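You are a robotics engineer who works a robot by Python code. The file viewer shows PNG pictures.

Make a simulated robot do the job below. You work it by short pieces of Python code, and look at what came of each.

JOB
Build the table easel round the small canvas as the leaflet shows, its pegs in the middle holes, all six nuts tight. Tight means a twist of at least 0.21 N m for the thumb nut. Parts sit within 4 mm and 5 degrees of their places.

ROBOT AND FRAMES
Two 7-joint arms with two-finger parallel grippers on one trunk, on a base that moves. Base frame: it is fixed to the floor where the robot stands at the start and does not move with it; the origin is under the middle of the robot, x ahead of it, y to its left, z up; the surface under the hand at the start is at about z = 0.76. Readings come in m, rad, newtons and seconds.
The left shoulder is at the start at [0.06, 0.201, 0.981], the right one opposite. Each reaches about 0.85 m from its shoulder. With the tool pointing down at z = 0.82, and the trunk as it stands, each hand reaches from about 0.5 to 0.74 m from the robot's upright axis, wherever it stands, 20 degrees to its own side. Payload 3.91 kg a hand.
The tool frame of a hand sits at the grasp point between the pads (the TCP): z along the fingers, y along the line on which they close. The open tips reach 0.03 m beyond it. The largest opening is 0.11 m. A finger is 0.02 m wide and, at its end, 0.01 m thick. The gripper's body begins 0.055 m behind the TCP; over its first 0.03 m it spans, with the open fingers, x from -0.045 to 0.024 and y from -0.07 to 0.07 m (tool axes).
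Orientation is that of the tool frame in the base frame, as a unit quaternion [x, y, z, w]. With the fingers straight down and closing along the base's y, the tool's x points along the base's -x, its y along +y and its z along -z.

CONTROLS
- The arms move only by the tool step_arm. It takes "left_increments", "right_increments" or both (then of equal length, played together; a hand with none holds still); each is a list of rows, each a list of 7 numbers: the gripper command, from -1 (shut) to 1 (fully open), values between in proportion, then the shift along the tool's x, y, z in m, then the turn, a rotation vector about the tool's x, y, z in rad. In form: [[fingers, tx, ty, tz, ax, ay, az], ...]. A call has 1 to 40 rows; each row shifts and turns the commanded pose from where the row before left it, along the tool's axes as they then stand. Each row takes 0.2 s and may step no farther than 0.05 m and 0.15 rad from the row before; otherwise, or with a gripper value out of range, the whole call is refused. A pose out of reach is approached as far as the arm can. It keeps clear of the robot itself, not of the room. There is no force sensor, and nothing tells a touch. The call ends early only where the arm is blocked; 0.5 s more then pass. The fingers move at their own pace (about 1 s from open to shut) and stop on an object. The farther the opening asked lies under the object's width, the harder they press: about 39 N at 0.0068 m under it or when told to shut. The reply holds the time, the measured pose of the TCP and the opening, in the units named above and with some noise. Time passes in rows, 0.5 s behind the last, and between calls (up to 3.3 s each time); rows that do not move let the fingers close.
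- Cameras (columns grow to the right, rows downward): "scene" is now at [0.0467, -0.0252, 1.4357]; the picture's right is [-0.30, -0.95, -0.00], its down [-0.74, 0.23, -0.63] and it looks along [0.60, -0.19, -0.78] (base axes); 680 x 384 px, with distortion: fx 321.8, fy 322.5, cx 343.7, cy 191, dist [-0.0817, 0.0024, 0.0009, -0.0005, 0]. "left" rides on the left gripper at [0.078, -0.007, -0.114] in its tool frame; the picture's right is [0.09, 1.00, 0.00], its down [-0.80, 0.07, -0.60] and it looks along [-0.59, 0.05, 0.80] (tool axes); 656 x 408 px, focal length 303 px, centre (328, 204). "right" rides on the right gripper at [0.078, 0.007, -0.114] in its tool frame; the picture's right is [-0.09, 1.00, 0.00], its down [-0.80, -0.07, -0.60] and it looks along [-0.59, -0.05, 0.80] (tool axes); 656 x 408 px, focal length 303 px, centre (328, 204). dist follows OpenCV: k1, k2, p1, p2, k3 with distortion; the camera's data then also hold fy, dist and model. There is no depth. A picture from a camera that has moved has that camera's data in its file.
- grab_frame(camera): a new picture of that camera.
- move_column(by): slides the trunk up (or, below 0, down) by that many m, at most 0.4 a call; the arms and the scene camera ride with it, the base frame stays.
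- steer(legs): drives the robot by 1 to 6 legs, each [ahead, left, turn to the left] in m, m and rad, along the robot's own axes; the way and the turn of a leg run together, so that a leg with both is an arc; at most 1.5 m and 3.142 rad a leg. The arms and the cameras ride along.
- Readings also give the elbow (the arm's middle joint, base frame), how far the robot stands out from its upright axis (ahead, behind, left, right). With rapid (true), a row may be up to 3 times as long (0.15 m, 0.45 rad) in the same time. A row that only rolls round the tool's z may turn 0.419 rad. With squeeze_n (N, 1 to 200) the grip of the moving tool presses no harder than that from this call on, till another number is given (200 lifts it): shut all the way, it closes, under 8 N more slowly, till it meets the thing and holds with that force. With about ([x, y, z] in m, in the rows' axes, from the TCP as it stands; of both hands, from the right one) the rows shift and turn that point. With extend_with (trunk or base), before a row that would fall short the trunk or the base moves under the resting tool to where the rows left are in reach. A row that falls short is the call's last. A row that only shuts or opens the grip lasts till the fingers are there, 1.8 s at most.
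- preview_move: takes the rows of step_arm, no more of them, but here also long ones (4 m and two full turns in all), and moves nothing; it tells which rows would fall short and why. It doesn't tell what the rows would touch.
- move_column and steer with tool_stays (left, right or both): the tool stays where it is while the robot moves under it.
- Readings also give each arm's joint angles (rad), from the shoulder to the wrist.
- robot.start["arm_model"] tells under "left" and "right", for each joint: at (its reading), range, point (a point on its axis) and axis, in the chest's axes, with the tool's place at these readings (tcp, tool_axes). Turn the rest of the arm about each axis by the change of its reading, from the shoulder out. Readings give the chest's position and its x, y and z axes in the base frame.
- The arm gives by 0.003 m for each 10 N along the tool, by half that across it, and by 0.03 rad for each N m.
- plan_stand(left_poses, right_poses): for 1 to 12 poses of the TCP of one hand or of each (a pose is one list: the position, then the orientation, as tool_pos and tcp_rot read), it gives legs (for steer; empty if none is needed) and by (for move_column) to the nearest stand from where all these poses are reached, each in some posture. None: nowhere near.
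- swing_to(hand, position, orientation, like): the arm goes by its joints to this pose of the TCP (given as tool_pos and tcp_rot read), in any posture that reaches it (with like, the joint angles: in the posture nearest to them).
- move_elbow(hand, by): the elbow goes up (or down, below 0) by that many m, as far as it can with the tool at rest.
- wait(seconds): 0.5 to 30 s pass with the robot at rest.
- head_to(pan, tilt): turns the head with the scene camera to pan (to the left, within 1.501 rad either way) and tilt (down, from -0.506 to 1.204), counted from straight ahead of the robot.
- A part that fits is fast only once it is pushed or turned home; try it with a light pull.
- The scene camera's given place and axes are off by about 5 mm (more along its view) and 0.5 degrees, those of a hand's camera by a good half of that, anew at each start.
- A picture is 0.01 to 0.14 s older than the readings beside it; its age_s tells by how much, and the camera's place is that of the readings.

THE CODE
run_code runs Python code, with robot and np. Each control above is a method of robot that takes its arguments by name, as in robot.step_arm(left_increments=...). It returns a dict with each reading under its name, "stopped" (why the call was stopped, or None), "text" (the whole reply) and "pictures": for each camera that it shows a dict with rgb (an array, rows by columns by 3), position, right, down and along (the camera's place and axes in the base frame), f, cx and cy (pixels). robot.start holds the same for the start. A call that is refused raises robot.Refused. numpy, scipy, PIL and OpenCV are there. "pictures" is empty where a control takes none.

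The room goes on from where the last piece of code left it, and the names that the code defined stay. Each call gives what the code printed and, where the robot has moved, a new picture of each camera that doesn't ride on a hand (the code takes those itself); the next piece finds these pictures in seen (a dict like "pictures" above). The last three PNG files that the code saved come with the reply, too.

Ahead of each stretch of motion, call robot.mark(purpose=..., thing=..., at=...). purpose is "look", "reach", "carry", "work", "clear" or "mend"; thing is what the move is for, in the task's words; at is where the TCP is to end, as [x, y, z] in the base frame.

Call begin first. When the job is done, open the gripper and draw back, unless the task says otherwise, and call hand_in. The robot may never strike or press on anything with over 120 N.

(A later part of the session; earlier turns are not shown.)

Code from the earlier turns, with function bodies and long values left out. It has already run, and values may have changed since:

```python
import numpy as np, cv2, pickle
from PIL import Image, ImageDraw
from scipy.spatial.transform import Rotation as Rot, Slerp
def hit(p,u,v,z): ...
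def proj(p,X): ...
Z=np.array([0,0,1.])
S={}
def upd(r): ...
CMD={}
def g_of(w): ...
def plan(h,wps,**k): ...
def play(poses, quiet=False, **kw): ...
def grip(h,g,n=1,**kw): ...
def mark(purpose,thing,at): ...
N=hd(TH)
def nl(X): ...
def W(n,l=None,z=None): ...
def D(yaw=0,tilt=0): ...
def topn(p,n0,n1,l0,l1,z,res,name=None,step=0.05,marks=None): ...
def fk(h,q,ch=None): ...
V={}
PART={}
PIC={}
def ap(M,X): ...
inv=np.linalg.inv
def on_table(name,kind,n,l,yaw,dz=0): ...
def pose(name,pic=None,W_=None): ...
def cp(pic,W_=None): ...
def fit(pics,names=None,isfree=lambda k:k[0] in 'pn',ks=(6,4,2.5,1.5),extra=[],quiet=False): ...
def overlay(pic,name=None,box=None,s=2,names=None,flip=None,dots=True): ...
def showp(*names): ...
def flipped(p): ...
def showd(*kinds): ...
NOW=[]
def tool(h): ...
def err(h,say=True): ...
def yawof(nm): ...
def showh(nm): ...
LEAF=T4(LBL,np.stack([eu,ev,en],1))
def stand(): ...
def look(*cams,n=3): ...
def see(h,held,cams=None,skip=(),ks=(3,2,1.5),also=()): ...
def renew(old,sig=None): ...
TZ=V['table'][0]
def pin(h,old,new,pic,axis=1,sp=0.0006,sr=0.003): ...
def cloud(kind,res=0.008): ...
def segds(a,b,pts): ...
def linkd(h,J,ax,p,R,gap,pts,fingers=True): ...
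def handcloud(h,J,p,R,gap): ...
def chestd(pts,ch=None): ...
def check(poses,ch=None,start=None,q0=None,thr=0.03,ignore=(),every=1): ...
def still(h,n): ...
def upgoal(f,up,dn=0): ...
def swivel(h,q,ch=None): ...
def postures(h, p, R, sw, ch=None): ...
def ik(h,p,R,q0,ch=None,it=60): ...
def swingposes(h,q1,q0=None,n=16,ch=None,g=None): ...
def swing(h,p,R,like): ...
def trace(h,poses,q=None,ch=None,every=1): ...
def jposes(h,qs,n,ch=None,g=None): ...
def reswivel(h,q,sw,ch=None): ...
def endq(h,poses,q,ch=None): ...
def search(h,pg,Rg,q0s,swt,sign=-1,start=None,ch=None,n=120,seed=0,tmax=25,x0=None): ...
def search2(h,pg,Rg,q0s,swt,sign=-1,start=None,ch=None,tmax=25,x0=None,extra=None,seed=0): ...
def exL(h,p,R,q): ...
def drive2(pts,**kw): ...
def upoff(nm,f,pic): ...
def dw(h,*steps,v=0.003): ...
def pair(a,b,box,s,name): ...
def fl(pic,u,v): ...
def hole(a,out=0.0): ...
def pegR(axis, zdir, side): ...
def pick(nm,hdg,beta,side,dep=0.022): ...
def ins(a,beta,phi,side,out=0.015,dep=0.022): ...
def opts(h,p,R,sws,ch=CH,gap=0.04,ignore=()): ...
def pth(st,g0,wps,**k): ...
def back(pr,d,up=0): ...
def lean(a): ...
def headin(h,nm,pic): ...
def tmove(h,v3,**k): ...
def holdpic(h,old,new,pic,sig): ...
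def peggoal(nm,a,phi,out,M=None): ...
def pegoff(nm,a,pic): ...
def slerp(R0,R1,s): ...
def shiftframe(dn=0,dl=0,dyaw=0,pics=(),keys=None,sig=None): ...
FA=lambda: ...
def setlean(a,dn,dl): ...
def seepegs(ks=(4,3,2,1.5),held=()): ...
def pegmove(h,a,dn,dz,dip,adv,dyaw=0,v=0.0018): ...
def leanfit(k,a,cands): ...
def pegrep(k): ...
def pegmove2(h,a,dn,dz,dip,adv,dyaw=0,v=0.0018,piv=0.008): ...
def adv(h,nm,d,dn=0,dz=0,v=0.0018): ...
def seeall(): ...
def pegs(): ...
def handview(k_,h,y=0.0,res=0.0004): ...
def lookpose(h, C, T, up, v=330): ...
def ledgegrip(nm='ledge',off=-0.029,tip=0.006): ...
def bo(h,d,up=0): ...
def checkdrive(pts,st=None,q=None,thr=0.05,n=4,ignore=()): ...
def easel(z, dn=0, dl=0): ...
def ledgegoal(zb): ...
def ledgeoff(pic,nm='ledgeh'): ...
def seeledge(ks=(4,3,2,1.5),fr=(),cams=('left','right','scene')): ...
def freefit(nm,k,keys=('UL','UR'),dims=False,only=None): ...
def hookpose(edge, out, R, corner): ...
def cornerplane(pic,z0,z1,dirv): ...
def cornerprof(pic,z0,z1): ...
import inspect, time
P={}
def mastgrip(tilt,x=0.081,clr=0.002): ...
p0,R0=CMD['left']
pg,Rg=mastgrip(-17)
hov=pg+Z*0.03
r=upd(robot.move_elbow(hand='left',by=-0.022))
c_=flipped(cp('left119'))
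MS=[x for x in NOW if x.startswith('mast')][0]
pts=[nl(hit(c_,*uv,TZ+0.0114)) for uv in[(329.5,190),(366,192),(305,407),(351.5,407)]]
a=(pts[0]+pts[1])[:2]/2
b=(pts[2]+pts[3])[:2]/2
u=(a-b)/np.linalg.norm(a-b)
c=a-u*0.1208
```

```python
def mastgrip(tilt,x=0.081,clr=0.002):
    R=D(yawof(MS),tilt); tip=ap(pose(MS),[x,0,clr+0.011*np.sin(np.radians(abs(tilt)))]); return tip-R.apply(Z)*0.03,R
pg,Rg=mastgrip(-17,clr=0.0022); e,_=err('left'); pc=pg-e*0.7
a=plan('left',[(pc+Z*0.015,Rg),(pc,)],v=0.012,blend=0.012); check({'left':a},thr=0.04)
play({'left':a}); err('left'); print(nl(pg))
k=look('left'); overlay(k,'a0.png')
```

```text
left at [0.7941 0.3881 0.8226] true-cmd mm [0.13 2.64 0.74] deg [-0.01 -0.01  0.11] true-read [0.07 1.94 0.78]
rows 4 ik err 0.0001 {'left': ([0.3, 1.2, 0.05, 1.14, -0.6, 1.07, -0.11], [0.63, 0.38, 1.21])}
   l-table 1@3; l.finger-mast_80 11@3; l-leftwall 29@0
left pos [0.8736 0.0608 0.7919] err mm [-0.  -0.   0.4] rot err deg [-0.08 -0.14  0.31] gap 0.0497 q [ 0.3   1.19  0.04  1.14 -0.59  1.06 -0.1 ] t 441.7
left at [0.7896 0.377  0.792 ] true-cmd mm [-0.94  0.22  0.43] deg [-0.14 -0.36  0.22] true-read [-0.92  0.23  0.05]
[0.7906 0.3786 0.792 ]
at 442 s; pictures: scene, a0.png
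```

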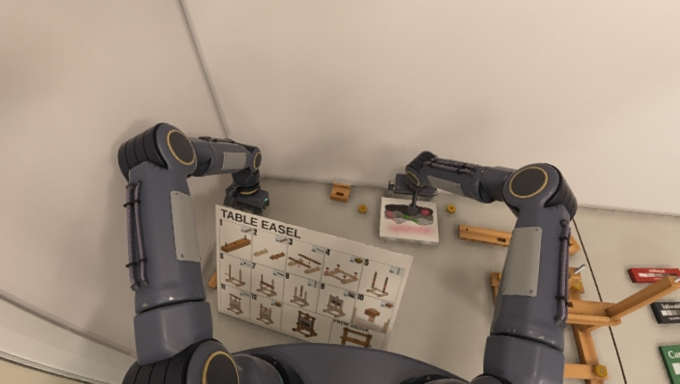

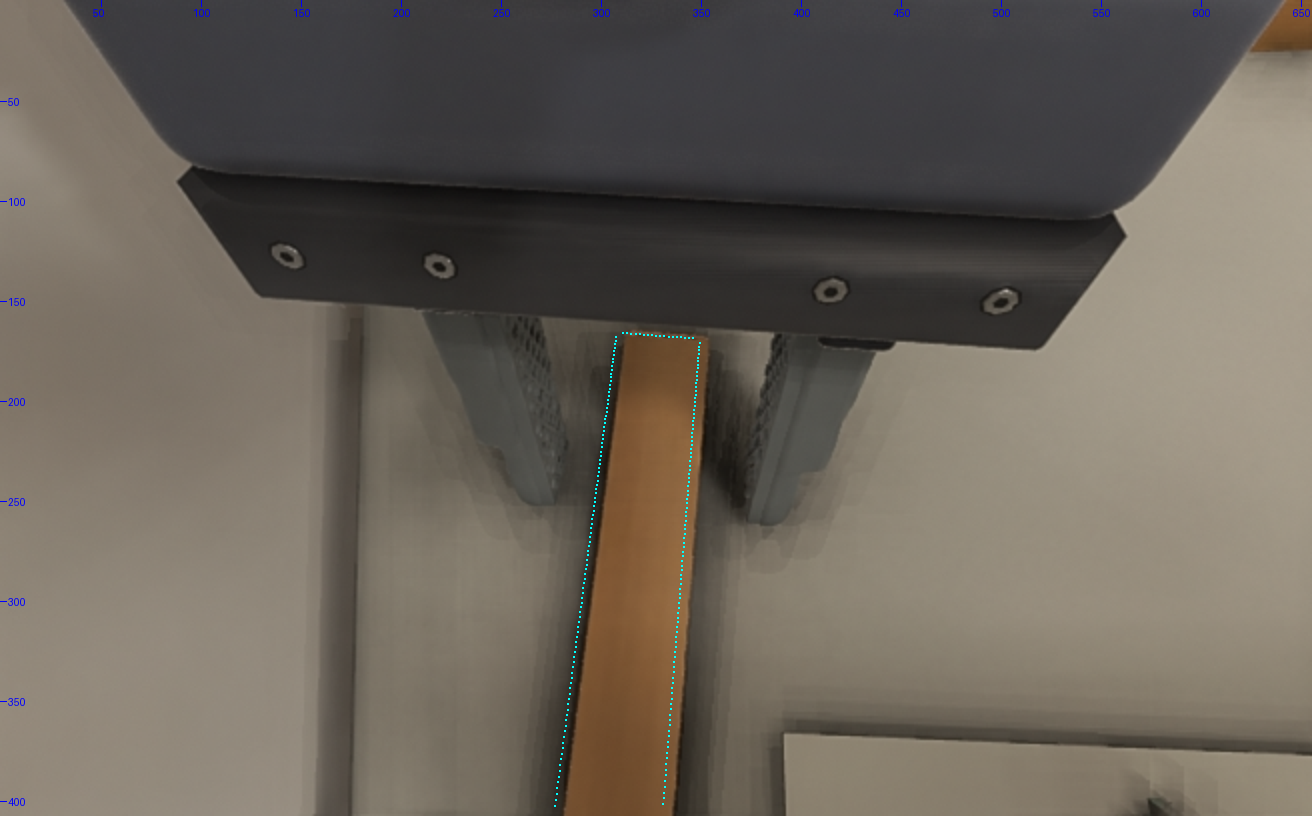

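```python
grip('left',-1)
k=look('left','scene'); old=MS; MS=renew(old); 
for p in k: PIC[p]['parts']=[MS if x==old else x for x in PIC[p]['parts']]
fit(k[:1],names=[MS],isfree=lambda q:q=='p:'+MS,ks=(5,3,2,1.5)); showp(MS)
pin('left',MS,'mastH',k[0],axis=1); showh('mastH')
overlay(k[0],'a0.png')
p0,R0=CMD['left']
a=plan('left',[(p0+Z*0.03,),(p0+W(0.0,0.0,0.30),),(W(0.76,0.27,1.13),D(0,0))],v=0.035,blend=0.06)
check({'left':a},thr=0.05)
```

```text
left pos [0.874  0.0613 0.792 ] err mm [0.4 0.5 0.5] rot err deg [-0.05 -0.03  0.32] gap 0.023 q [ 0.3   1.19  0.04  1.14 -0.59  1.07 -0.11] t 442.7
left121 118 med|r| 0.29; 
mast_81 [0.7048 0.3986 0.7579] ypr [-12.62   0.     0.  ] sd [0.1 0.1 2.9]
pin mastH [73.69  0.08 59.05] turn [-0.02  0.   -0.04]
mastH in hand [73.69  0.   59.05] axes [[-0.9573, -0.0, -0.289], [0.0, 1.0, 0.0], [0.289, -0.0, -0.9573]] moved [0. 0. 0. 0. 0. 0.] sd [0.]
rows 14 ik err 0.0001 {'left': ([-0.02, 0.43, 0.16, 1.49, -0.43, 1.31, 0.29], [0.47, 0.36, 1.42])}
   mastH-table 8@0; l-table 12@0; mastH-leaflet 27@7; l-leftwall 34@2; mastH-leftwall 35@0; l.cam-leaflet 43@2
at 443 s; pictures: scene, a0.png
```

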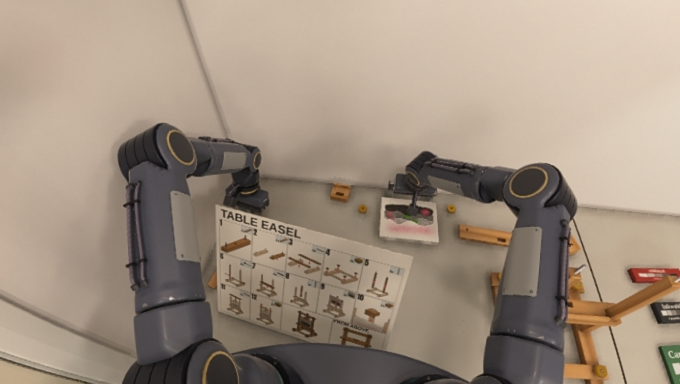

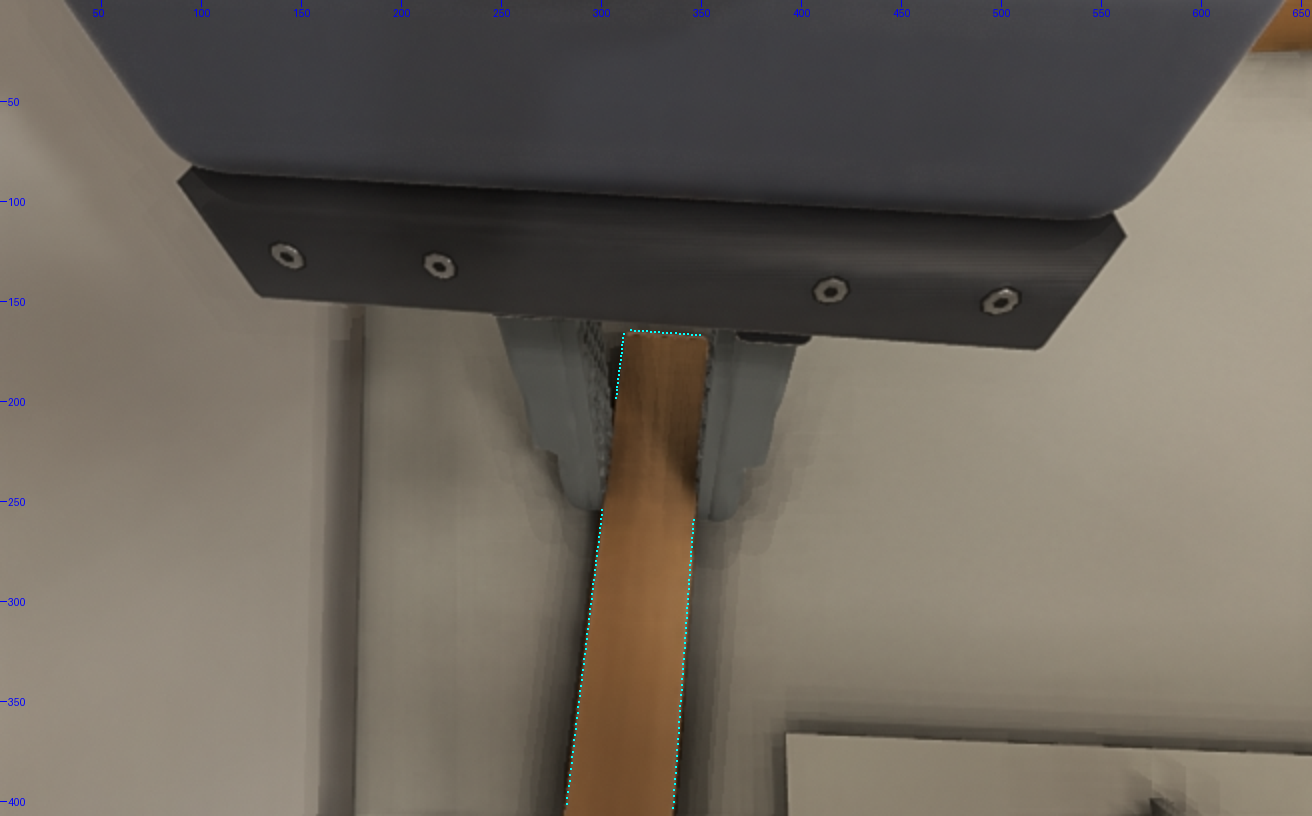

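```python
from scipy.optimize import minimize
fit(['right118','scene118','scene119'],names=['canvas','bar','nut3','nut5'],isfree=lambda q:q[0]=='n' or q in('p:canvas',),ks=(3,2,1.5)); showp('canvas','bar','nut3'); showd('canvas','nut')
barp=nl(ap(pose('bar'),cloud('bar')))[:,:2]; print(barp[barp[:,1]>-0.24].min(0),barp[barp[:,1]>-0.24].max(0))
c_=cp('scene119'); topn(c_,0.40,0.98,-0.36,0.12,TZ+0.003,0.0006,'a0.png',marks=[(0.65,-0.05),(0.46,-0.026),(0.80,-0.236)])
c_=cp('scene118')
print([k for k in P if k.startswith('right11') or k.startswith('left11')])
```

```text
right118 305 med|r| 0.14; scene118 83 med|r| 0.13; scene119 88 med|r| 0.15; 
canvas [ 0.859 -0.085  0.758] ypr [90.12  0.    0.  ] sd [0.2 0.2 2.1]
bar [ 0.8305 -0.357   0.7581] ypr [85.76  0.    0.  ] sd [0.3 0.3 0.8]
nut3 [ 0.916  -0.2177  0.758 ] ypr [-0.  0.  0.] sd [0.4 0.4 0.1]
canvas L=169.5 W=139.1 H=17.9
nut r=13.3 h=8.4 hc=5.2 rc=7.0 rh=3.1
[ 0.8177 -0.2371] [ 0.8614 -0.2338]
['right115', 'right114', 'left113', 'right111', 'left116', 'left118', 'left117', 'left112', 'right117', 'right113', 'right116', 'left115', 'right112', 'right11', 'left110', 'right110', 'left111', 'right118', 'left119']
at 443 s; pictures: a0.png
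```

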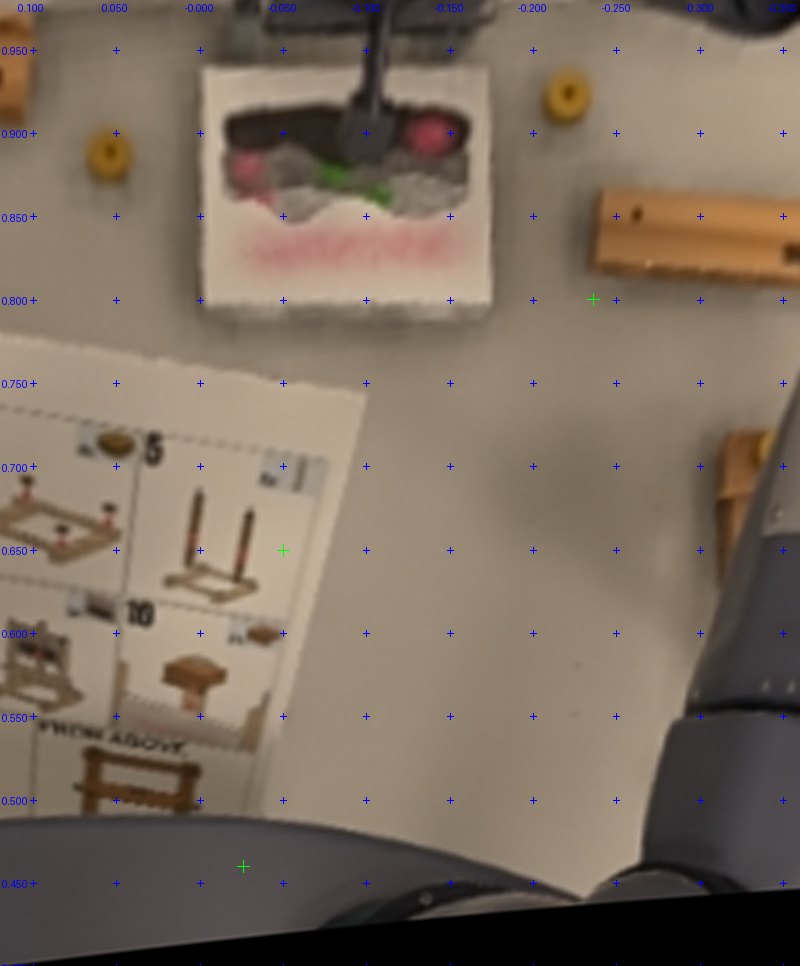

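```python
ims=[]
for k in ['right115','right114','left115','left116']:
    print(k,nl(cp(k)['position']))
    ims.append(np.array(topn(cp(k),0.44,0.90,-0.34,0.10,TZ+0.004,0.0008,marks=[(0.65,-0.05),(0.46,-0.026),(0.647,-0.069)])))
Image.fromarray(np.vstack([np.hstack(ims[:2]),np.hstack(ims[2:])])).save('a0.png')
for k in PIC:
    if k in P and k.startswith(('left','right')):
        c_=cp(k); uv=proj(c_,W(0.65,-0.06,TZ)[None])[0]; 
        if 0<uv[0]<656 and 0<uv[1]<230: print(k,uv.round(),nl(c_['position']).round(2),end='; ')
```

```text
right115 [ 0.6163 -0.2729  1.2722]
right114 [ 0.4409 -0.7747  1.2712]
left115 [0.8087 0.2351 1.2293]
left116 [0.8246 0.2882 0.8411]
right3 [600. 153.] [ 0.3  -0.63  1.35]; right4 [180. 168.] [ 0.42 -0.72  1.2 ]; left1 [151.  40.] [0.33 0.22 1.03]; right15 [393. 212.] [ 0.46 -0.12  1.  ]; right26 [464. 210.] [ 0.85 -0.52  1.01]; right35 [ 86. 211.] [ 0.77 -0.62  1.01]; right36 [ 86. 211.] [ 0.77 -0.62  1.01]; right37 [ 86. 211.] [ 0.77 -0.62  1.01]; right38 [ 86. 211.] [ 0.77 -0.62  1.01]; left55 [401. 228.] [ 0.78 -0.19  0.96]; left78 [457.  85.] [0.76 0.02 1.01]; left79 [523.  56.] [0.76 0.02 0.93]; left80 [520.  58.] [0.76 0.02 0.94]; left81 [450. 123.] [ 0.77 -0.08  1.03]; right81 [538. 110.] [ 0.56 -0.29  1.12]; left90 [630.  80.] [ 0.37 -0.35  0.86]; right104 [301. 122.] [ 0.43 -0.8   1.27]; left104 [319.  89.] [ 0.67 -0.19  1.22]; right105 [290. 221.] [ 0.59 -0.47  1.27]; left108 [379.  83.] [ 0.75 -0.19  1.27]; left109 [287. 218.] [ 0.6  -0.49  1.27]; right109 [302. 128.] [ 0.44 -0.78  1.27]; right110 [302. 128.] [ 0.44 -0.78  1.27]; right111 [302. 128.] [ 0.44 -0.78  1.27]; right112 [302. 128.] [ 0.44 -0.78  1.27]; right113 [302. 128.] [ 0.44 -0.78  1.27]; right114 [302. 128.] [ 0.44 -0.77  1.27];
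at 443 s; pictures: a0.png
```

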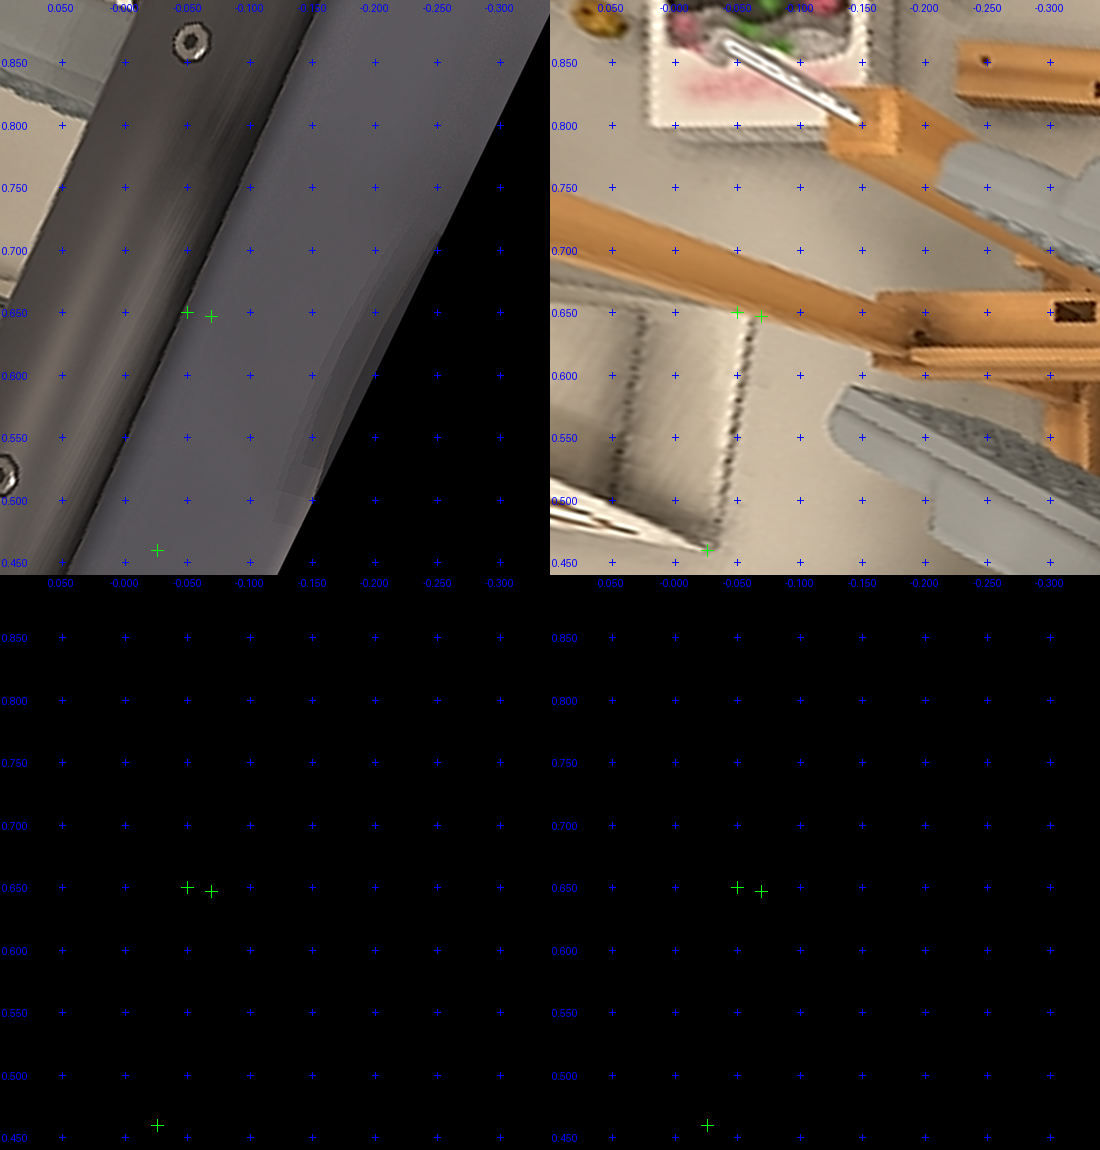

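```python
ims=[]
for k in ['left78','left80','left81','left104']:
    ims.append(np.array(topn(cp(k),0.44,0.80,-0.34,0.10,TZ+0.004,0.0008,marks=[(0.65,-0.05),(0.46,-0.026),(0.647,-0.069)])))
Image.fromarray(np.vstack([np.hstack(ims[:2]),np.hstack(ims[2:])])).save('a0.png')
```

```text
at 443 s; pictures: a0.png
```

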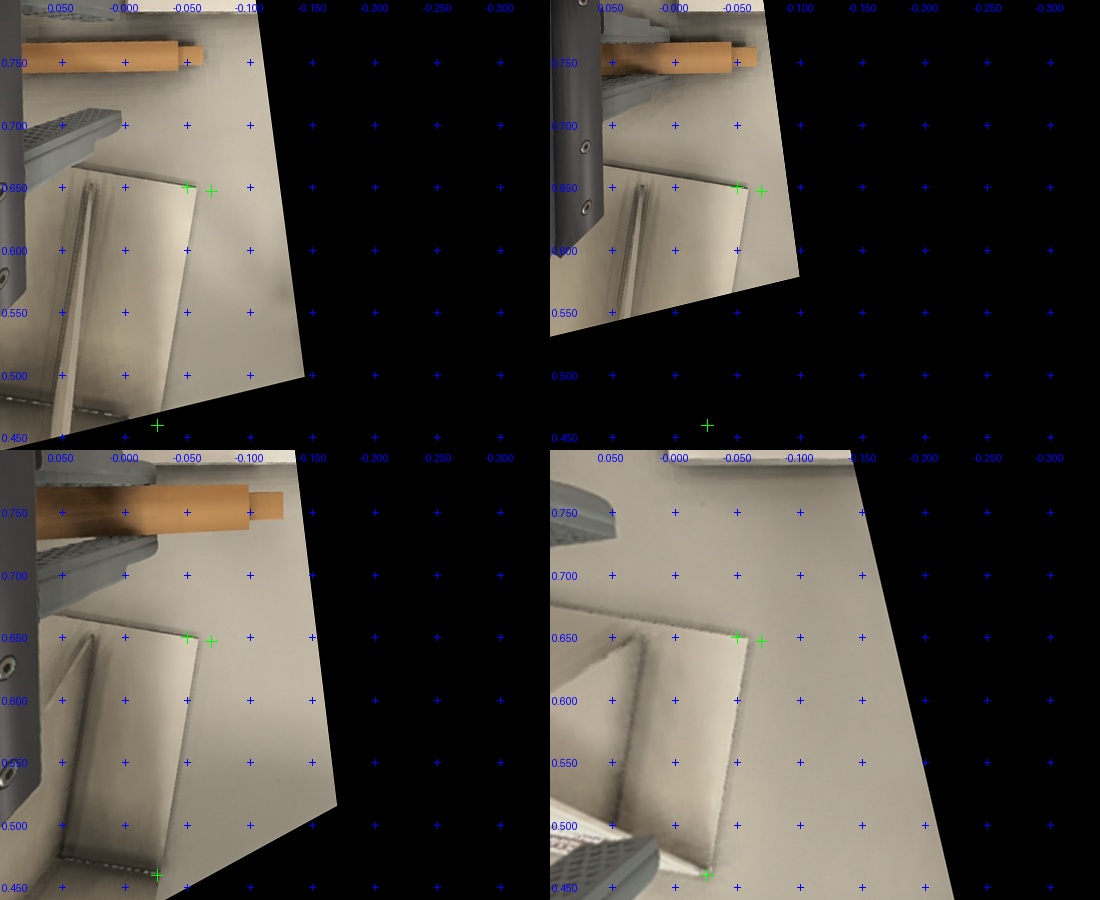

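```python
OBS={'plate':np.array([[0.649,-0.059]])+np.linspace(0,1,20)[:,None]*np.array([[-0.189,0.031]]),'plate2':np.array([[0.649,-0.059]])+np.linspace(0,1,20)[:,None]*np.array([[0.016,0.1]]),'bar':barp[barp[:,1]>-0.28]}
for nm in NOW:
    if nm.startswith(('slat','footL','nut3','nut5')): OBS[nm]=nl(ap(pose(nm),cloud(PART[nm]['kind'])))[:,:2]
def cpath(x,c0=(0.859,-0.085),S_=0.30,n=40):
    s=np.linspace(0,S_,n+1); kn=np.linspace(0,S_,7); ps=np.interp(s,kn,np.r_[0,x[:5],0]); be=np.interp(s,kn,x[5:12]); h=ps+be; hm=(h[1:]+h[:-1])/2
    c=np.array(c0)-np.r_[[[0,0]],np.cumsum(np.c_[np.cos(hm),np.sin(hm)],0)*S_/n]; return c,ps,be,np.gradient(ps,s)
def cclear(c,ps):
    o={}
    for k,pts in OBS.items():
        d=pts[None]-c[:,None]; x=d[...,0]*np.cos(ps)[:,None]+d[...,1]*np.sin(ps)[:,None]; y=-d[...,0]*np.sin(ps)[:,None]+d[...,1]*np.cos(ps)[:,None]
        e=np.stack([np.abs(x)-0.0695,np.abs(y)-0.085],-1); o[k]=(np.linalg.norm(np.maximum(e,0),axis=-1)+np.minimum(e.max(-1),0)).min()
    return o
def cost(x):
    c,ps,be,ka=cpath(x); cl=cclear(c,ps); st_=0.08**2*ka+0.0695*np.tan(be)
    return sum(np.exp(-v/0.008) for v in cl.values())+1e4*np.sum(np.maximum(0,np.abs(st_)-0.05)**2)+30*np.sum(np.maximum(0,np.abs(be)-0.2)**2)+20*(c[-1,1]+0.18)**2+0.02*np.sum(np.diff(np.r_[0,x[:5],0],2)**2)+0.05*np.sum(x[5:]**2)
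r_=minimize(cost,np.r_[0.25,0.4,0.4,0.3,0.15,np.zeros(7)],method='Powell'); XC=r_.x; c,ps,be,ka=cpath(XC)
print(np.degrees(XC).round(1),c[-1],{k:round(v*1000) for k,v in cclear(c,ps).items()},(0.08**2*ka+0.0695*np.tan(be)).round(3)[::4])
print(np.c_[c,np.degrees(ps)][::4].round(3))
```

```text
[20.3 40.9 37.2 17.4  3.   3.9 -5.7 -2.8  0.4 -0.  -3.4 -1.7] [ 0.5823 -0.1751] {'plate': 29, 'plate2': 29, 'bar': 31, 'footL_71': 41, 'slatF_73': 33, 'slatN_74': 47, 'nut3': 34, 'nut5': 32} [ 0.05   0.043  0.04   0.042 -0.01  -0.026 -0.044 -0.033 -0.035 -0.01  -0.009]
[[ 0.859 -0.085  0.   ]
 [ 0.829 -0.089 12.154]
 [ 0.8   -0.096 24.386]
 [ 0.773 -0.109 36.773]
 [ 0.749 -0.127 39.438]
 [ 0.726 -0.146 37.242]
 [ 0.7   -0.161 25.328]
 [ 0.672 -0.171 14.506]
 [ 0.642 -0.176  5.87 ]
 [ 0.612 -0.176  1.795]
 [ 0.582 -0.175  0.   ]]
at 443 s; pictures: none, as the robot has not moved
```

```python
r_=minimize(lambda x:cost(x)+0.6*np.sum(x[:5]**2),XC,method='Powell'); XC=r_.x; c,ps,be,ka=cpath(XC)
print(np.degrees(XC).round(1),c[-1],{k:round(v*1000) for k,v in cclear(c,ps).items()},(0.08**2*ka+0.0695*np.tan(be)).round(3)[::4])
pR0,RR0=CMD['right']; err('right')
# contact of the canvas's top back edge with the fingers' front faces
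edge=ap(inv(tool('right')),W(0.859+0.06955,-0.085,TZ+0.0179)); print('edge in tool',edge*1000)
gapn=(edge[0]-0.011)/np.cos(np.radians(20)); print('gap',gapn)
off=nl(pR0)[:2]-np.array([gapn,0])-c[0]; print(off)
def hpose(ci,pi_):
    o=np.array([off[0]*np.cos(pi_)-off[1]*np.sin(pi_),off[0]*np.sin(pi_)+off[1]*np.cos(pi_)]); return W(*(ci+o),pR0[2]),Rot.from_euler('z',pi_)*RR0
DR=plan('right',[hpose(c[i],ps[i]) for i in range(0,41,2)],v=0.014,w=0.1,blend=0.014)
p0,R0=CMD['left']
aL=plan('left',[(p0+Z*0.03,),(p0+W(0.0,0.0,0.30),),(W(0.76,0.25,1.12),D(0,0))],v=0.03,blend=0.06)
print(len(DR),len(aL)); q=check({'left':aL,'right':DR},thr=0.05,ignore=('canvas',))
trace('right',DR,S['right_q'],every=5) if False else None
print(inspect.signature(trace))
```

```text
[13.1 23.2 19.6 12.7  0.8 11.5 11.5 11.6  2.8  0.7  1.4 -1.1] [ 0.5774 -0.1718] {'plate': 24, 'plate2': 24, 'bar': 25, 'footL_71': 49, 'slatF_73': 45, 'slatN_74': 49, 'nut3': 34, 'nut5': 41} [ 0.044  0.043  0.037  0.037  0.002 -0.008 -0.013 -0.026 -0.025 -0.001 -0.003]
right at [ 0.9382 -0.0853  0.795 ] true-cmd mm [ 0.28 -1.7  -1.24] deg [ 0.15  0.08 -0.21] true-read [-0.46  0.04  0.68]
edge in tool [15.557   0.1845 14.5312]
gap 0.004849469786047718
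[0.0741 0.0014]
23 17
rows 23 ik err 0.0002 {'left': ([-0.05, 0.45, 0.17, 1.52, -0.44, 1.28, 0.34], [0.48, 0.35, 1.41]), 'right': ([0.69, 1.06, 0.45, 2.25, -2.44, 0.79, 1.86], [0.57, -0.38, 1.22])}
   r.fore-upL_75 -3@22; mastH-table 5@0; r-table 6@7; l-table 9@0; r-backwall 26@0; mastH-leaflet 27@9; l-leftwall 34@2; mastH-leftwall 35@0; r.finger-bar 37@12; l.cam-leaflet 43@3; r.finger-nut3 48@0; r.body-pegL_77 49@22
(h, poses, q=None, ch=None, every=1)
at 443 s; pictures: none, as the robot has not moved
```

```python
_cp0=cpath
def cpath(x,c0=(0.859,-0.085),S_=0.25,n=40): return _cp0(x,c0,S_,n)
r_=minimize(lambda x:cost(x)+0.5*np.sum(x[:5]**2),XC,method='Powell'); XC=r_.x; c,ps,be,ka=cpath(XC)
print(np.degrees(XC).round(1),c[-1],{k:round(v*1000) for k,v in cclear(c,ps).items()},(0.08**2*ka+0.0695*np.tan(be)).round(3)[::4])
DR=plan('right',[hpose(c[i],ps[i]) for i in range(0,41,2)],v=0.014,w=0.1,blend=0.014)
for sw in(-45,-30,-20,-10):
    q0=reswivel('right',S['right_q'],sw); print(sw,q0.round(2),nl(fk('right',q0)[2][3]))
    q=check({'left':aL,'right':DR},thr=0.05,ignore=('canvas',),q0={'right':q0})
    checkdrive([(0.05,0.047)],st={'left':aL[-1][:2],'right':DR[-1][:2]},q=q,ignore=('canvas',))
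```

```text
[13.4 20.8 21.9 17.2  6.2 11.5 11.5 11.5  3.5  5.   5.5 -1. ] [ 0.6271 -0.1708] {'plate': 24, 'plate2': 24, 'bar': 25, 'footL_71': 52, 'slatF_73': 45, 'slatN_74': 80, 'nut3': 34, 'nut5': 39} [ 0.05   0.05   0.034  0.034  0.013 -0.001 -0.007 -0.023 -0.023 -0.013 -0.018]
-45 [ 0.2   1.36  0.42  1.11 -1.32  0.69  0.85] [ 0.6612 -0.2329  1.1713]
rows 20 ik err 0.0002 {'left': ([-0.05, 0.45, 0.17, 1.52, -0.44, 1.28, 0.34], [0.48, 0.35, 1.41]), 'right': ([0.6, 1.05, 0.42, 2.09, -2.28, 0.68, 1.75], [0.58, -0.36, 1.23])}
   mastH-table 5@0; r-table 6@0; l-table 9@0; r.fore-upL_75 13@19; r-backwall 25@0; mastH-leaflet 27@9; l-leftwall 34@2; mastH-leftwall 35@0; r.finger-bar 36@13; l.cam-leaflet 43@3; r.finger-nut3 48@0; r.finger-nut5 49@3
  at [0.22 0.05] r-table 6@0; r.fore-upL_75 23@0; mastH-leaflet 48@0; r.body-pegL_77 49@0
  at [0.16 0.05] r-table 6@0; r.finger-pegL_77 44@0; r.body-pegL_77 48@0
  at [0.11 0.05] r-table 6@0
  at [0.05 0.05] r-table 6@0
-30 [ 0.07  1.32  0.16  1.11 -1.02  0.55  0.75] [ 0.6635 -0.197   1.1976]
rows 20 ik err 0.0002 {'left': ([-0.05, 0.45, 0.17, 1.52, -0.44, 1.28, 0.34], [0.48, 0.35, 1.41]), 'right': ([-0.45, 1.23, -0.76, 2.09, -0.7, -0.48, 0.88], [0.62, -0.06, 1.28])}
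   mastH-table 5@0; r-table 6@0; l-table 9@0; r-backwall 25@0; mastH-leaflet 27@9; l-leftwall 34@2; mastH-leftwall 35@0; r.finger-bar 36@13; l.cam-leaflet 43@3; r.finger-nut3 48@0; r.finger-nut5 49@3
  at [0.22 0.05] r-table 6@0; mastH-leaflet 48@0; r.body-pegL_77 49@0
  at [0.16 0.05] r-table 6@0; r.finger-pegL_77 44@0; r.body-pegL_77 48@0
  at [0.11 0.05] r-table 6@0
  at [0.05 0.05] r-table 6@0
-20 [-0.03  1.32 -0.01  1.11 -0.77  0.48  0.63] [ 0.6633 -0.1699  1.2098]
rows 20 ik err 0.0001 {'left': ([-0.05, 0.45, 0.17, 1.52, -0.44, 1.28, 0.34], [0.48, 0.35, 1.41]), 'right': ([-0.36, 1.16, -0.66, 2.09, -0.55, -0.41, 0.66], [0.63, -0.09, 1.29])}
   mastH-table 5@0; r-table 6@0; l-table 9@0; r-backwall 25@0; mastH-leaflet 27@9; l-leftwall 34@2; mastH-leftwall 35@0; r.finger-bar 36@13; l.cam-leaflet 43@3; r.finger-nut3 48@0; r.finger-nut5 49@3
  at [0.22 0.05] r-table 6@0; mastH-leaflet 48@0; r.body-pegL_77 49@0
  at [0.16 0.05] r-table 6@0; r.finger-pegL_77 44@0; r.body-pegL_77 48@0
  at [0.11 0.05] r-table 6@0
  at [0.05 0.05] r-table 6@0
-10 [-0.12  1.32 -0.18  1.11 -0.47  0.42  0.45] [ 0.6616 -0.1411  1.2172]
rows 20 ik err 0.0002 {'left': ([-0.05, 0.45, 0.17, 1.52, -0.44, 1.28, 0.34], [0.48, 0.35, 1.41]), 'right': ([-0.26, 1.1, -0.54, 2.09, -0.35, -0.36, 0.37], [0.63, -0.13, 1.3])}
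   mastH-table 5@0; r-table 6@0; l-table 9@0; r-backwall 25@0; mastH-leaflet 27@9; l-leftwall 34@2; mastH-leftwall 35@0; r.finger-bar 36@13; l.cam-leaflet 43@3; r.finger-nut3 48@0; r.finger-nut5 49@3
  at [0.22 0.05] r-table 6@0; mastH-leaflet 48@0; r.body-pegL_77 49@0
  at [0.16 0.05] r-table 6@0; r.finger-pegL_77 44@0; r.body-pegL_77 48@0
  at [0.11 0.05] r-table 6@0
  at [0.05 0.05] r-table 6@0
at 443 s; pictures: none, as the robot has not moved
```

```python
def hpose2(ci,pi_,tilt):
    t=np.radians(tilt); R=D(np.degrees(pi_),tilt); zt=TZ+0.0062+0.03*np.cos(t)+0.011*np.sin(t)   # TCP height
    # the canvas's top back edge lies on the face x=+0.011
    d=(0.011+(TZ+0.0179-zt)*np.sin(t))/np.cos(t); o=np.array([0.06955+d,0.0014]); o=np.array([o[0]*np.cos(pi_)-o[1]*np.sin(pi_),o[0]*np.sin(pi_)+o[1]*np.cos(pi_)])
    return W(*(ci+o),zt),R
print(nl(hpose2(c[0],0,20)[0]),nl(hpose(c[0],0)[0]))
aL=plan('left',[(p0+Z*0.03,),(p0+W(0.0,0.0,0.30),),(W(0.76,0.25,1.14),D(0,0))],v=0.03,blend=0.06)
for t1 in(8,2):
  tl=np.interp(np.arange(41),[0,6,30,40],[20,20,t1,t1])
  DR=plan('right',[hpose2(c[i],ps[i],tl[i]) for i in range(0,41,2)],v=0.014,w=0.1,blend=0.014)
  for sw in(-45,-32):
    q0=reswivel('right',S['right_q'],sw); print(t1,sw,q0.round(2),nl(fk('right',q0)[2][3]))
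    q=check({'left':aL,'right':DR},thr=0.045,ignore=('canvas',),q0={'right':q0}); print(endq('right',DR,q0)[1:])
    checkdrive([(0.05,0.047)],st={'left':aL[-1][:2],'right':DR[-1][:2]},q=q,ignore=('canvas',),n=8,thr=0.045)
```

```text
[ 0.9329 -0.0836  0.7963] [ 0.9331 -0.0836  0.7962]
8 -45 [ 0.2   1.36  0.42  1.11 -1.32  0.69  0.85] [ 0.6612 -0.2329  1.1713]
rows 20 ik err 0.0002 {'left': ([-0.06, 0.44, 0.17, 1.48, -0.43, 1.34, 0.33], [0.47, 0.35, 1.42]), 'right': ([0.38, 0.99, 0.24, 1.95, -1.65, 0.49, 1.3], [0.6, -0.31, 1.27])}
   mastH-table 6@0; r-table 6@0; l-table 9@0; r-backwall 25@0; mastH-leaflet 27@9; r.finger-bar 33@13; l-leftwall 34@2; mastH-leftwall 35@0; l.cam-leaflet 43@3
(np.float64(0.00019973822551609961), np.float64(0.10179438396771534))
  at [0.25 0.05] r-table 6@0
  at [0.22 0.05] r-table 6@0
  at [0.19 0.05] r-table 6@0
  at [0.16 0.05] r-table 6@0; r.finger-pegL_77 44@0
  at [0.13 0.05] r-table 6@0
  at [0.11 0.05] r-table 6@0
  at [0.08 0.05] r-table 6@0
  at [0.05 0.05] r-table 6@0
8 -32 [ 0.08  1.33  0.2   1.11 -1.07  0.57  0.77] [ 0.6634 -0.2022  1.1947]
rows 20 ik err 0.0002 {'left': ([-0.06, 0.44, 0.17, 1.48, -0.43, 1.34, 0.33], [0.47, 0.35, 1.42]), 'right': ([0.01, 0.98, -0.2, 1.95, -1.4, 0.16, 1.26], [0.62, -0.22, 1.3])}
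   mastH-table 6@0; r-table 6@0; l-table 9@0; r-backwall 25@0; mastH-leaflet 27@9; r.finger-bar 33@13; l-leftwall 34@2; mastH-leftwall 35@0; l.cam-leaflet 43@3
(np.float64(0.00018680766830767823), np.float64(0.1238786436704078))
  at [0.25 0.05] r-table 6@0
  at [0.22 0.05] r-table 6@0
  at [0.19 0.05] r-table 6@0
  at [0.16 0.05] r-table 6@0; r.finger-pegL_77 44@0
  at [0.13 0.05] r-table 6@0
  at [0.11 0.05] r-table 6@0
  at [0.08 0.05] r-table 6@0
  at [0.05 0.05] r-table 6@0
2 -45 [ 0.2   1.36  0.42  1.11 -1.32  0.69  0.85] [ 0.6612 -0.2329  1.1713]
rows 20 ik err 0.0002 {'left': ([-0.06, 0.44, 0.17, 1.48, -0.43, 1.34, 0.33], [0.47, 0.35, 1.42]), 'right': ([0.42, 1.01, 0.3, 1.87, -1.37, 0.59, 1.03], [0.6, -0.32, 1.25])}
   mastH-table 6@0; r-table 6@13; l-table 9@0; r-backwall 25@0; mastH-leaflet 27@9; r.finger-bar 32@13; l-leftwall 34@2; mastH-leftwall 35@0; l.cam-leaflet 43@3
(np.float64(0.00019152510201487675), np.float64(0.07375136310509345))
  at [0.25 0.05] r-table 6@0
  at [0.22 0.05] r-table 6@0; r.fore-upL_75 42@0
  at [0.19 0.05] r-table 6@0; r.fore-upL_75 44@0
  at [0.16 0.05] r-table 6@0; r.finger-pegL_77 44@0
  at [0.13 0.05] r-table 6@0; r.finger-pegL_77 45@0
  at [0.11 0.05] r-table 6@0
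  at [0.08 0.05] r-table 6@0
  at [0.05 0.05] r-table 6@0
2 -32 [ 0.08  1.33  0.2   1.11 -1.07  0.57  0.77] [ 0.6634 -0.2022  1.1947]
rows 20 ik err 0.0002 {'left': ([-0.06, 0.44, 0.17, 1.48, -0.43, 1.34, 0.33], [0.47, 0.35, 1.42]), 'right': ([0.21, 0.98, 0.05, 1.87, -1.14, 0.41, 0.91], [0.61, -0.27, 1.28])}
   mastH-table 6@0; r-table 6@13; l-table 9@0; r-backwall 25@0; mastH-leaflet 27@9; r.finger-bar 32@13; l-leftwall 34@2; mastH-leftwall 35@0; l.cam-leaflet 43@3
(np.float64(0.00019199366753384908), np.float64(0.07109406795485085))
  at [0.25 0.05] r-table 6@0
  at [0.22 0.05] r-table 6@0
  at [0.19 0.05] r-table 6@0
  at [0.16 0.05] r-table 6@0; r.finger-pegL_77 44@0
  at [0.13 0.05] r-table 6@0; r.finger-pegL_77 45@0
  at [0.11 0.05] r-table 6@0
  at [0.08 0.05] r-table 6@0
  at [0.05 0.05] r-table 6@0
at 443 s; pictures: none, as the robot has not moved
```

```python
tl=np.interp(np.arange(41),[0,6,30,40],[20,20,5,5]); HP=[hpose2(c[i],ps[i],tl[i]) for i in range(41)]; CC=(c.copy(),ps.copy())
D1=plan('right',HP[0:17:2],v=0.009,w=0.06,blend=0.018); print(len(D1),len(aL))
mark('carry','mast (left hand); canvas slid toward the table edge (right hand)',aL[-1][0])
play({'left':aL,'right':D1})
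k=look('left','right','scene'); old='canvas'; CV=renew(old)
for p in k: PIC[p]['parts']=[CV if x==old else x for x in PIC[p]['parts']]
on_table(CV,'canvas',c[16,0],c[16,1],90+np.degrees(ps[16]))
overlay(k[0],'a0.png',s=1); overlay(k[1],'a1.png',s=2); overlay(k[2],'a2.png',box=(200,100,560,384),s=3)
```

```text
14 17
left pos [ 0.8003 -0.0464  1.1391] err mm [ 1.6 -0.5 -0.9] rot err deg [ 0.04  0.23 -0.29] gap 0.023 q [-0.04  0.44  0.19  1.48 -0.43  1.33  0.33] t 446.5
right pos [ 0.7459 -0.3992  0.7961] err mm [ 1.1 -0.9  0. ] rot err deg [0.01 0.08 0.15] gap 0.1097 q [ 0.33  1.21  0.44  1.49 -1.36  0.62  0.59] t 446.5
at 447 s; pictures: scene, a0.png, a1.png, a2.png
```

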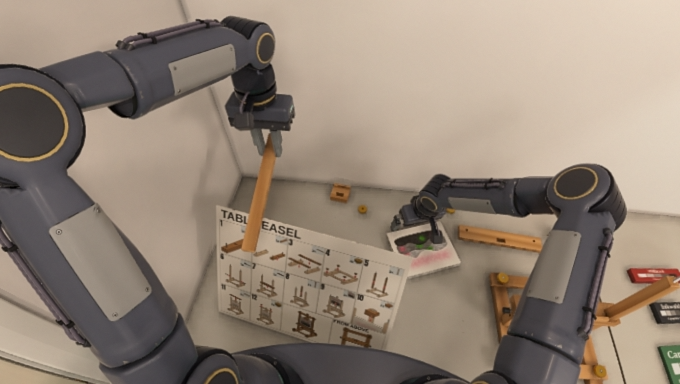

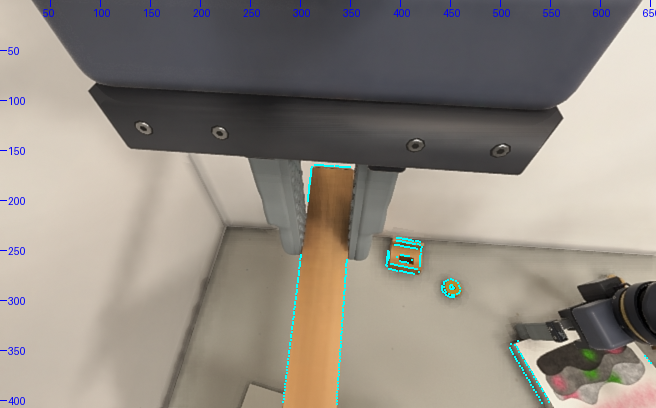

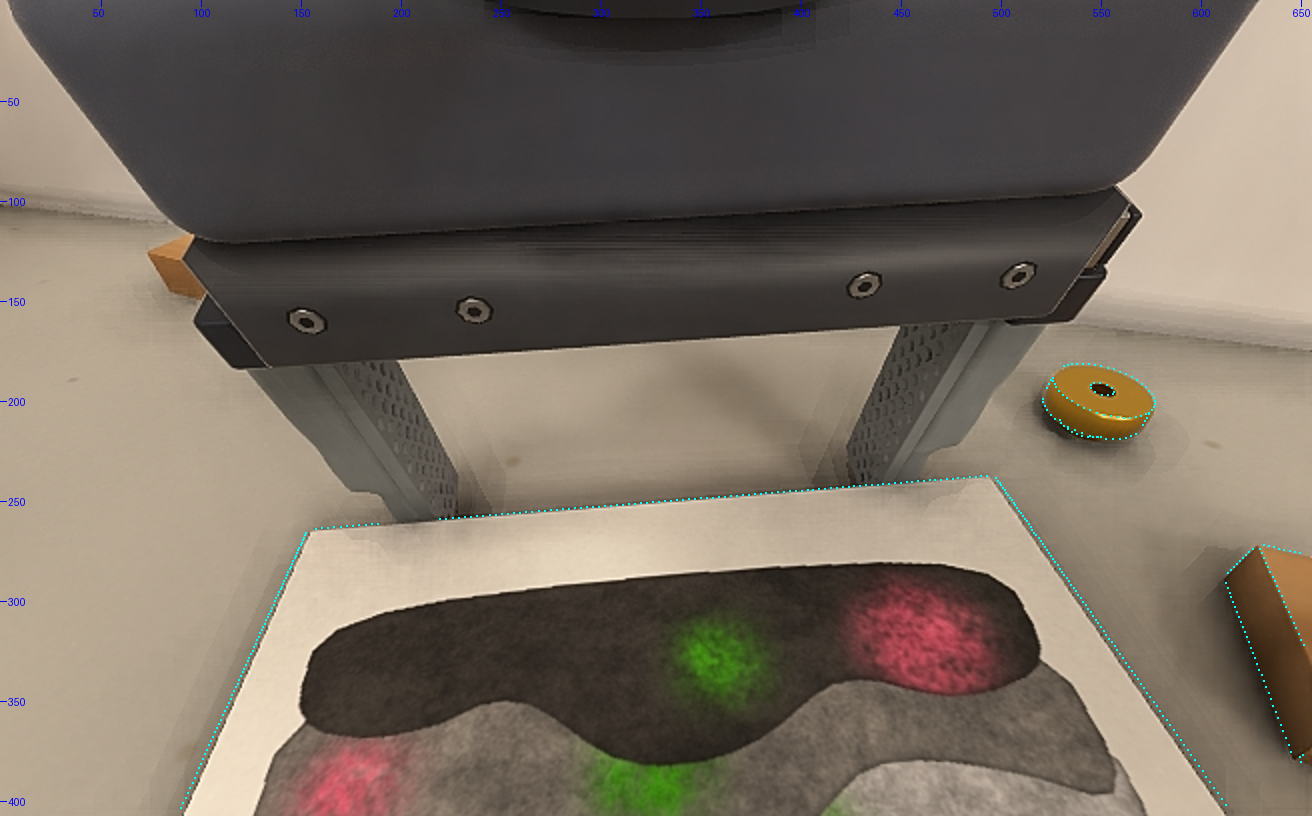

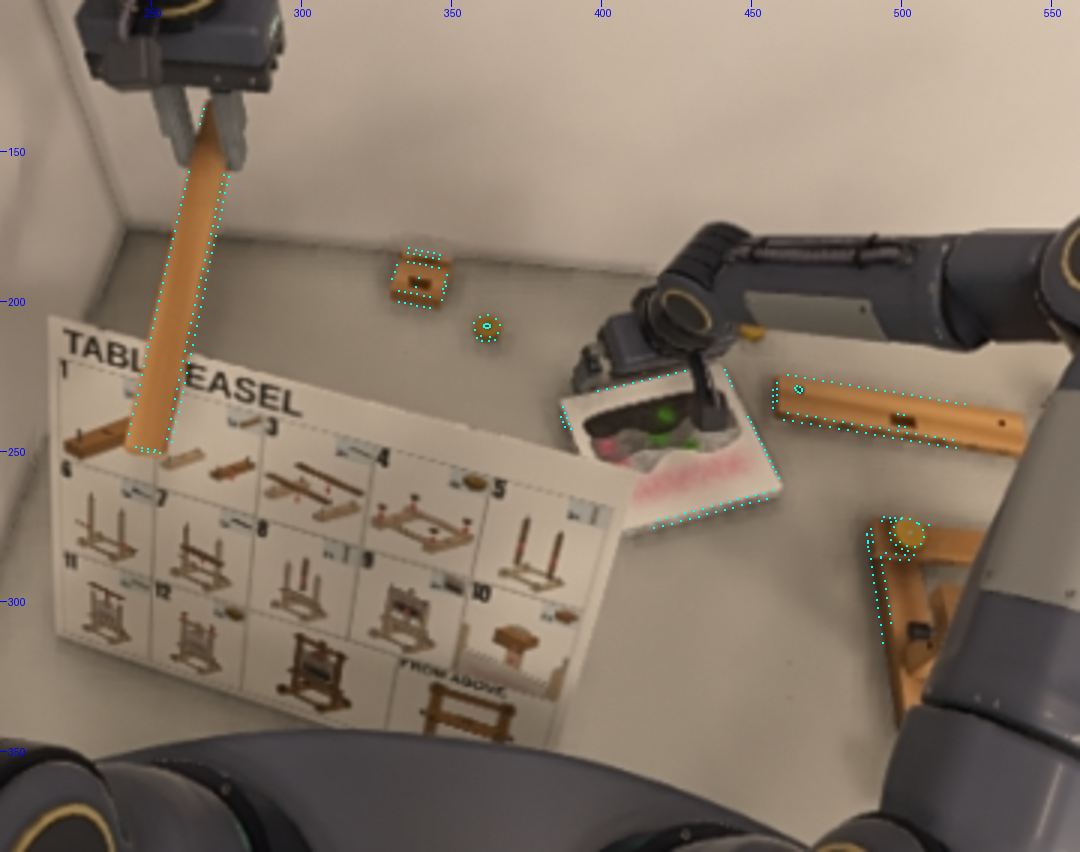

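```python
D2=plan('right',HP[18:41:2],v=0.016,w=0.1,blend=0.016)
q=check({'right':D2},thr=0.045,ignore=(CV,))
mark('carry','canvas (slide to the table edge)',HP[-1][0]-N*0.205)
play({'right':D2})
k=look('right','scene'); old=CV; CV=renew(old)
for p in k: PIC[p]['parts']=[CV if x==old else x for x in PIC[p]['parts']]
on_table(CV,'canvas',c[-1,0],c[-1,1],90); fit(k,names=[CV],isfree=lambda q:q=='p:'+CV,ks=(4,2.5,1.5)); showp(CV)
overlay(k[0],'a1.png',s=1); print(nl(S['r']['right_elbow']))
checkdrive([(0.065,0.047)],ignore=(CV,),n=8,thr=0.045);
```

```text
rows 11 ik err 0.0002 {'right': ([0.4, 1.01, 0.26, 1.91, -1.51, 0.53, 1.16], [0.6, -0.31, 1.26])}
   r-table 6@4; r.finger-bar 33@5
right pos [ 0.5951 -0.4156  0.7954] err mm [0.3 0.8 0.2] rot err deg [-0.24 -0.09  0.04] gap 0.1097 q [ 0.4   1.01  0.27  1.91 -1.53  0.54  1.18] t 449.2
right123 161 med|r| 0.13; scene123 17 med|r| 0.22; 
canvas_83 [ 0.628  -0.1687  0.7581] ypr [90.16  0.    0.  ] sd [0.1 0.1 2.3]
[ 0.5979 -0.3176  1.2612]
  at [0.25 0.05] r-table 6@0
  at [0.22 0.05] r-table 6@0; r.fore-upL_75 44@0
  at [0.2  0.05] r-table 6@0
  at [0.17 0.05] r-table 6@0; r.finger-pegL_77 44@0
  at [0.14 0.05] r-table 6@0; r.finger-pegL_77 44@0
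  at [0.12 0.05] r-table 6@0
  at [0.09 0.05] r-table 6@0
  at [0.06 0.05] r-table 6@0
at 449 s; pictures: scene, a1.png
```

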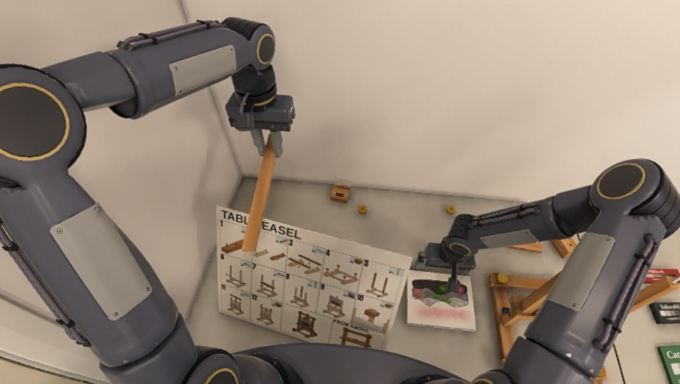

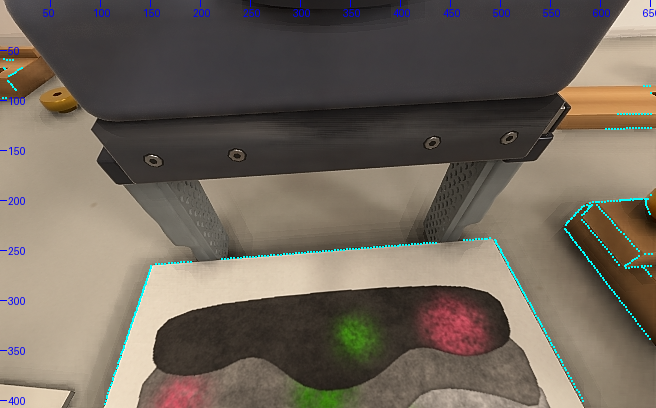

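```python
for k in ['scene2','scene3','scene4','scene15']:
    print(k,nl(cp(k)['position']))
ims=[np.array(topn(cp(k),0.30,0.52,-0.40,0.05,TZ,0.0005,marks=[(0.38,-0.1),(0.38,-0.25)],step=0.02)) for k in ['scene3','scene15']]
Image.fromarray(np.vstack(ims)).save('a0.png')
```

```text
scene2 [ 0.0298 -0.0184  1.4129]
scene3 [ 0.1398 -0.2116  1.5815]
scene4 [ 0.1411 -0.2113  1.5815]
scene15 [ 0.1421 -0.209   1.5815]
at 449 s; pictures: a0.png
```

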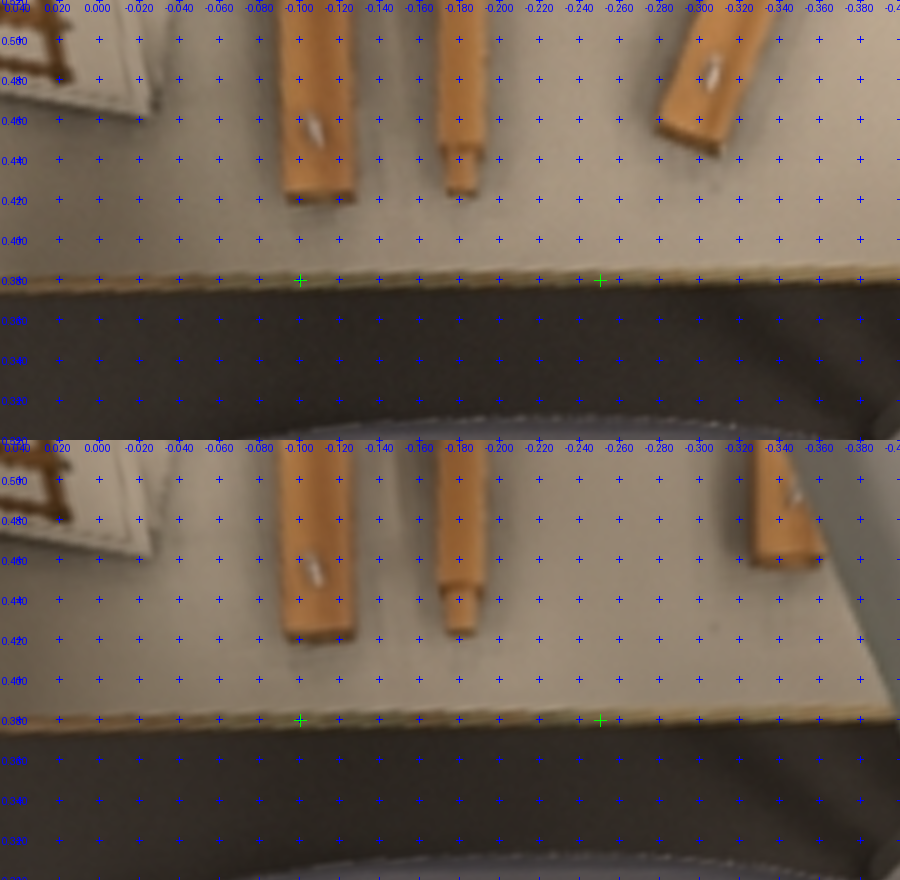

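```python
(n0,l0),_=stand(); drive2([(n0-0.21,l0)])
k=look('right','scene','left'); old=CV; CV=renew(old)
for p in k: PIC[p]['parts']=[CV if x==old else x for x in PIC[p]['parts']]
x=nl(S['right'][0]); on_table(CV,'canvas',x[0]-0.078,x[1]+0.001,90); fit(k[:2],names=[CV],isfree=lambda q:q=='p:'+CV,ks=(6,4,2.5,1.5)); showp(CV)
overlay(k[0],'a1.png',s=1); overlay(k[1],'a2.png',s=2)
```

```text
stand [0.0607 0.0481] 0.5348881864563708 z 1.1311 L [0.5499 0.2498 1.139 ] R [ 0.4945 -0.1708  0.7949] t 456.8
right124 172 med|r| 0.12; scene124 18 med|r| 0.46; 
canvas_84 [ 0.4136 -0.1682  0.7581] ypr [89.96  0.    0.  ] sd [0.1 0.1 2.3]
at 457 s; pictures: scene, a1.png, a2.png
```

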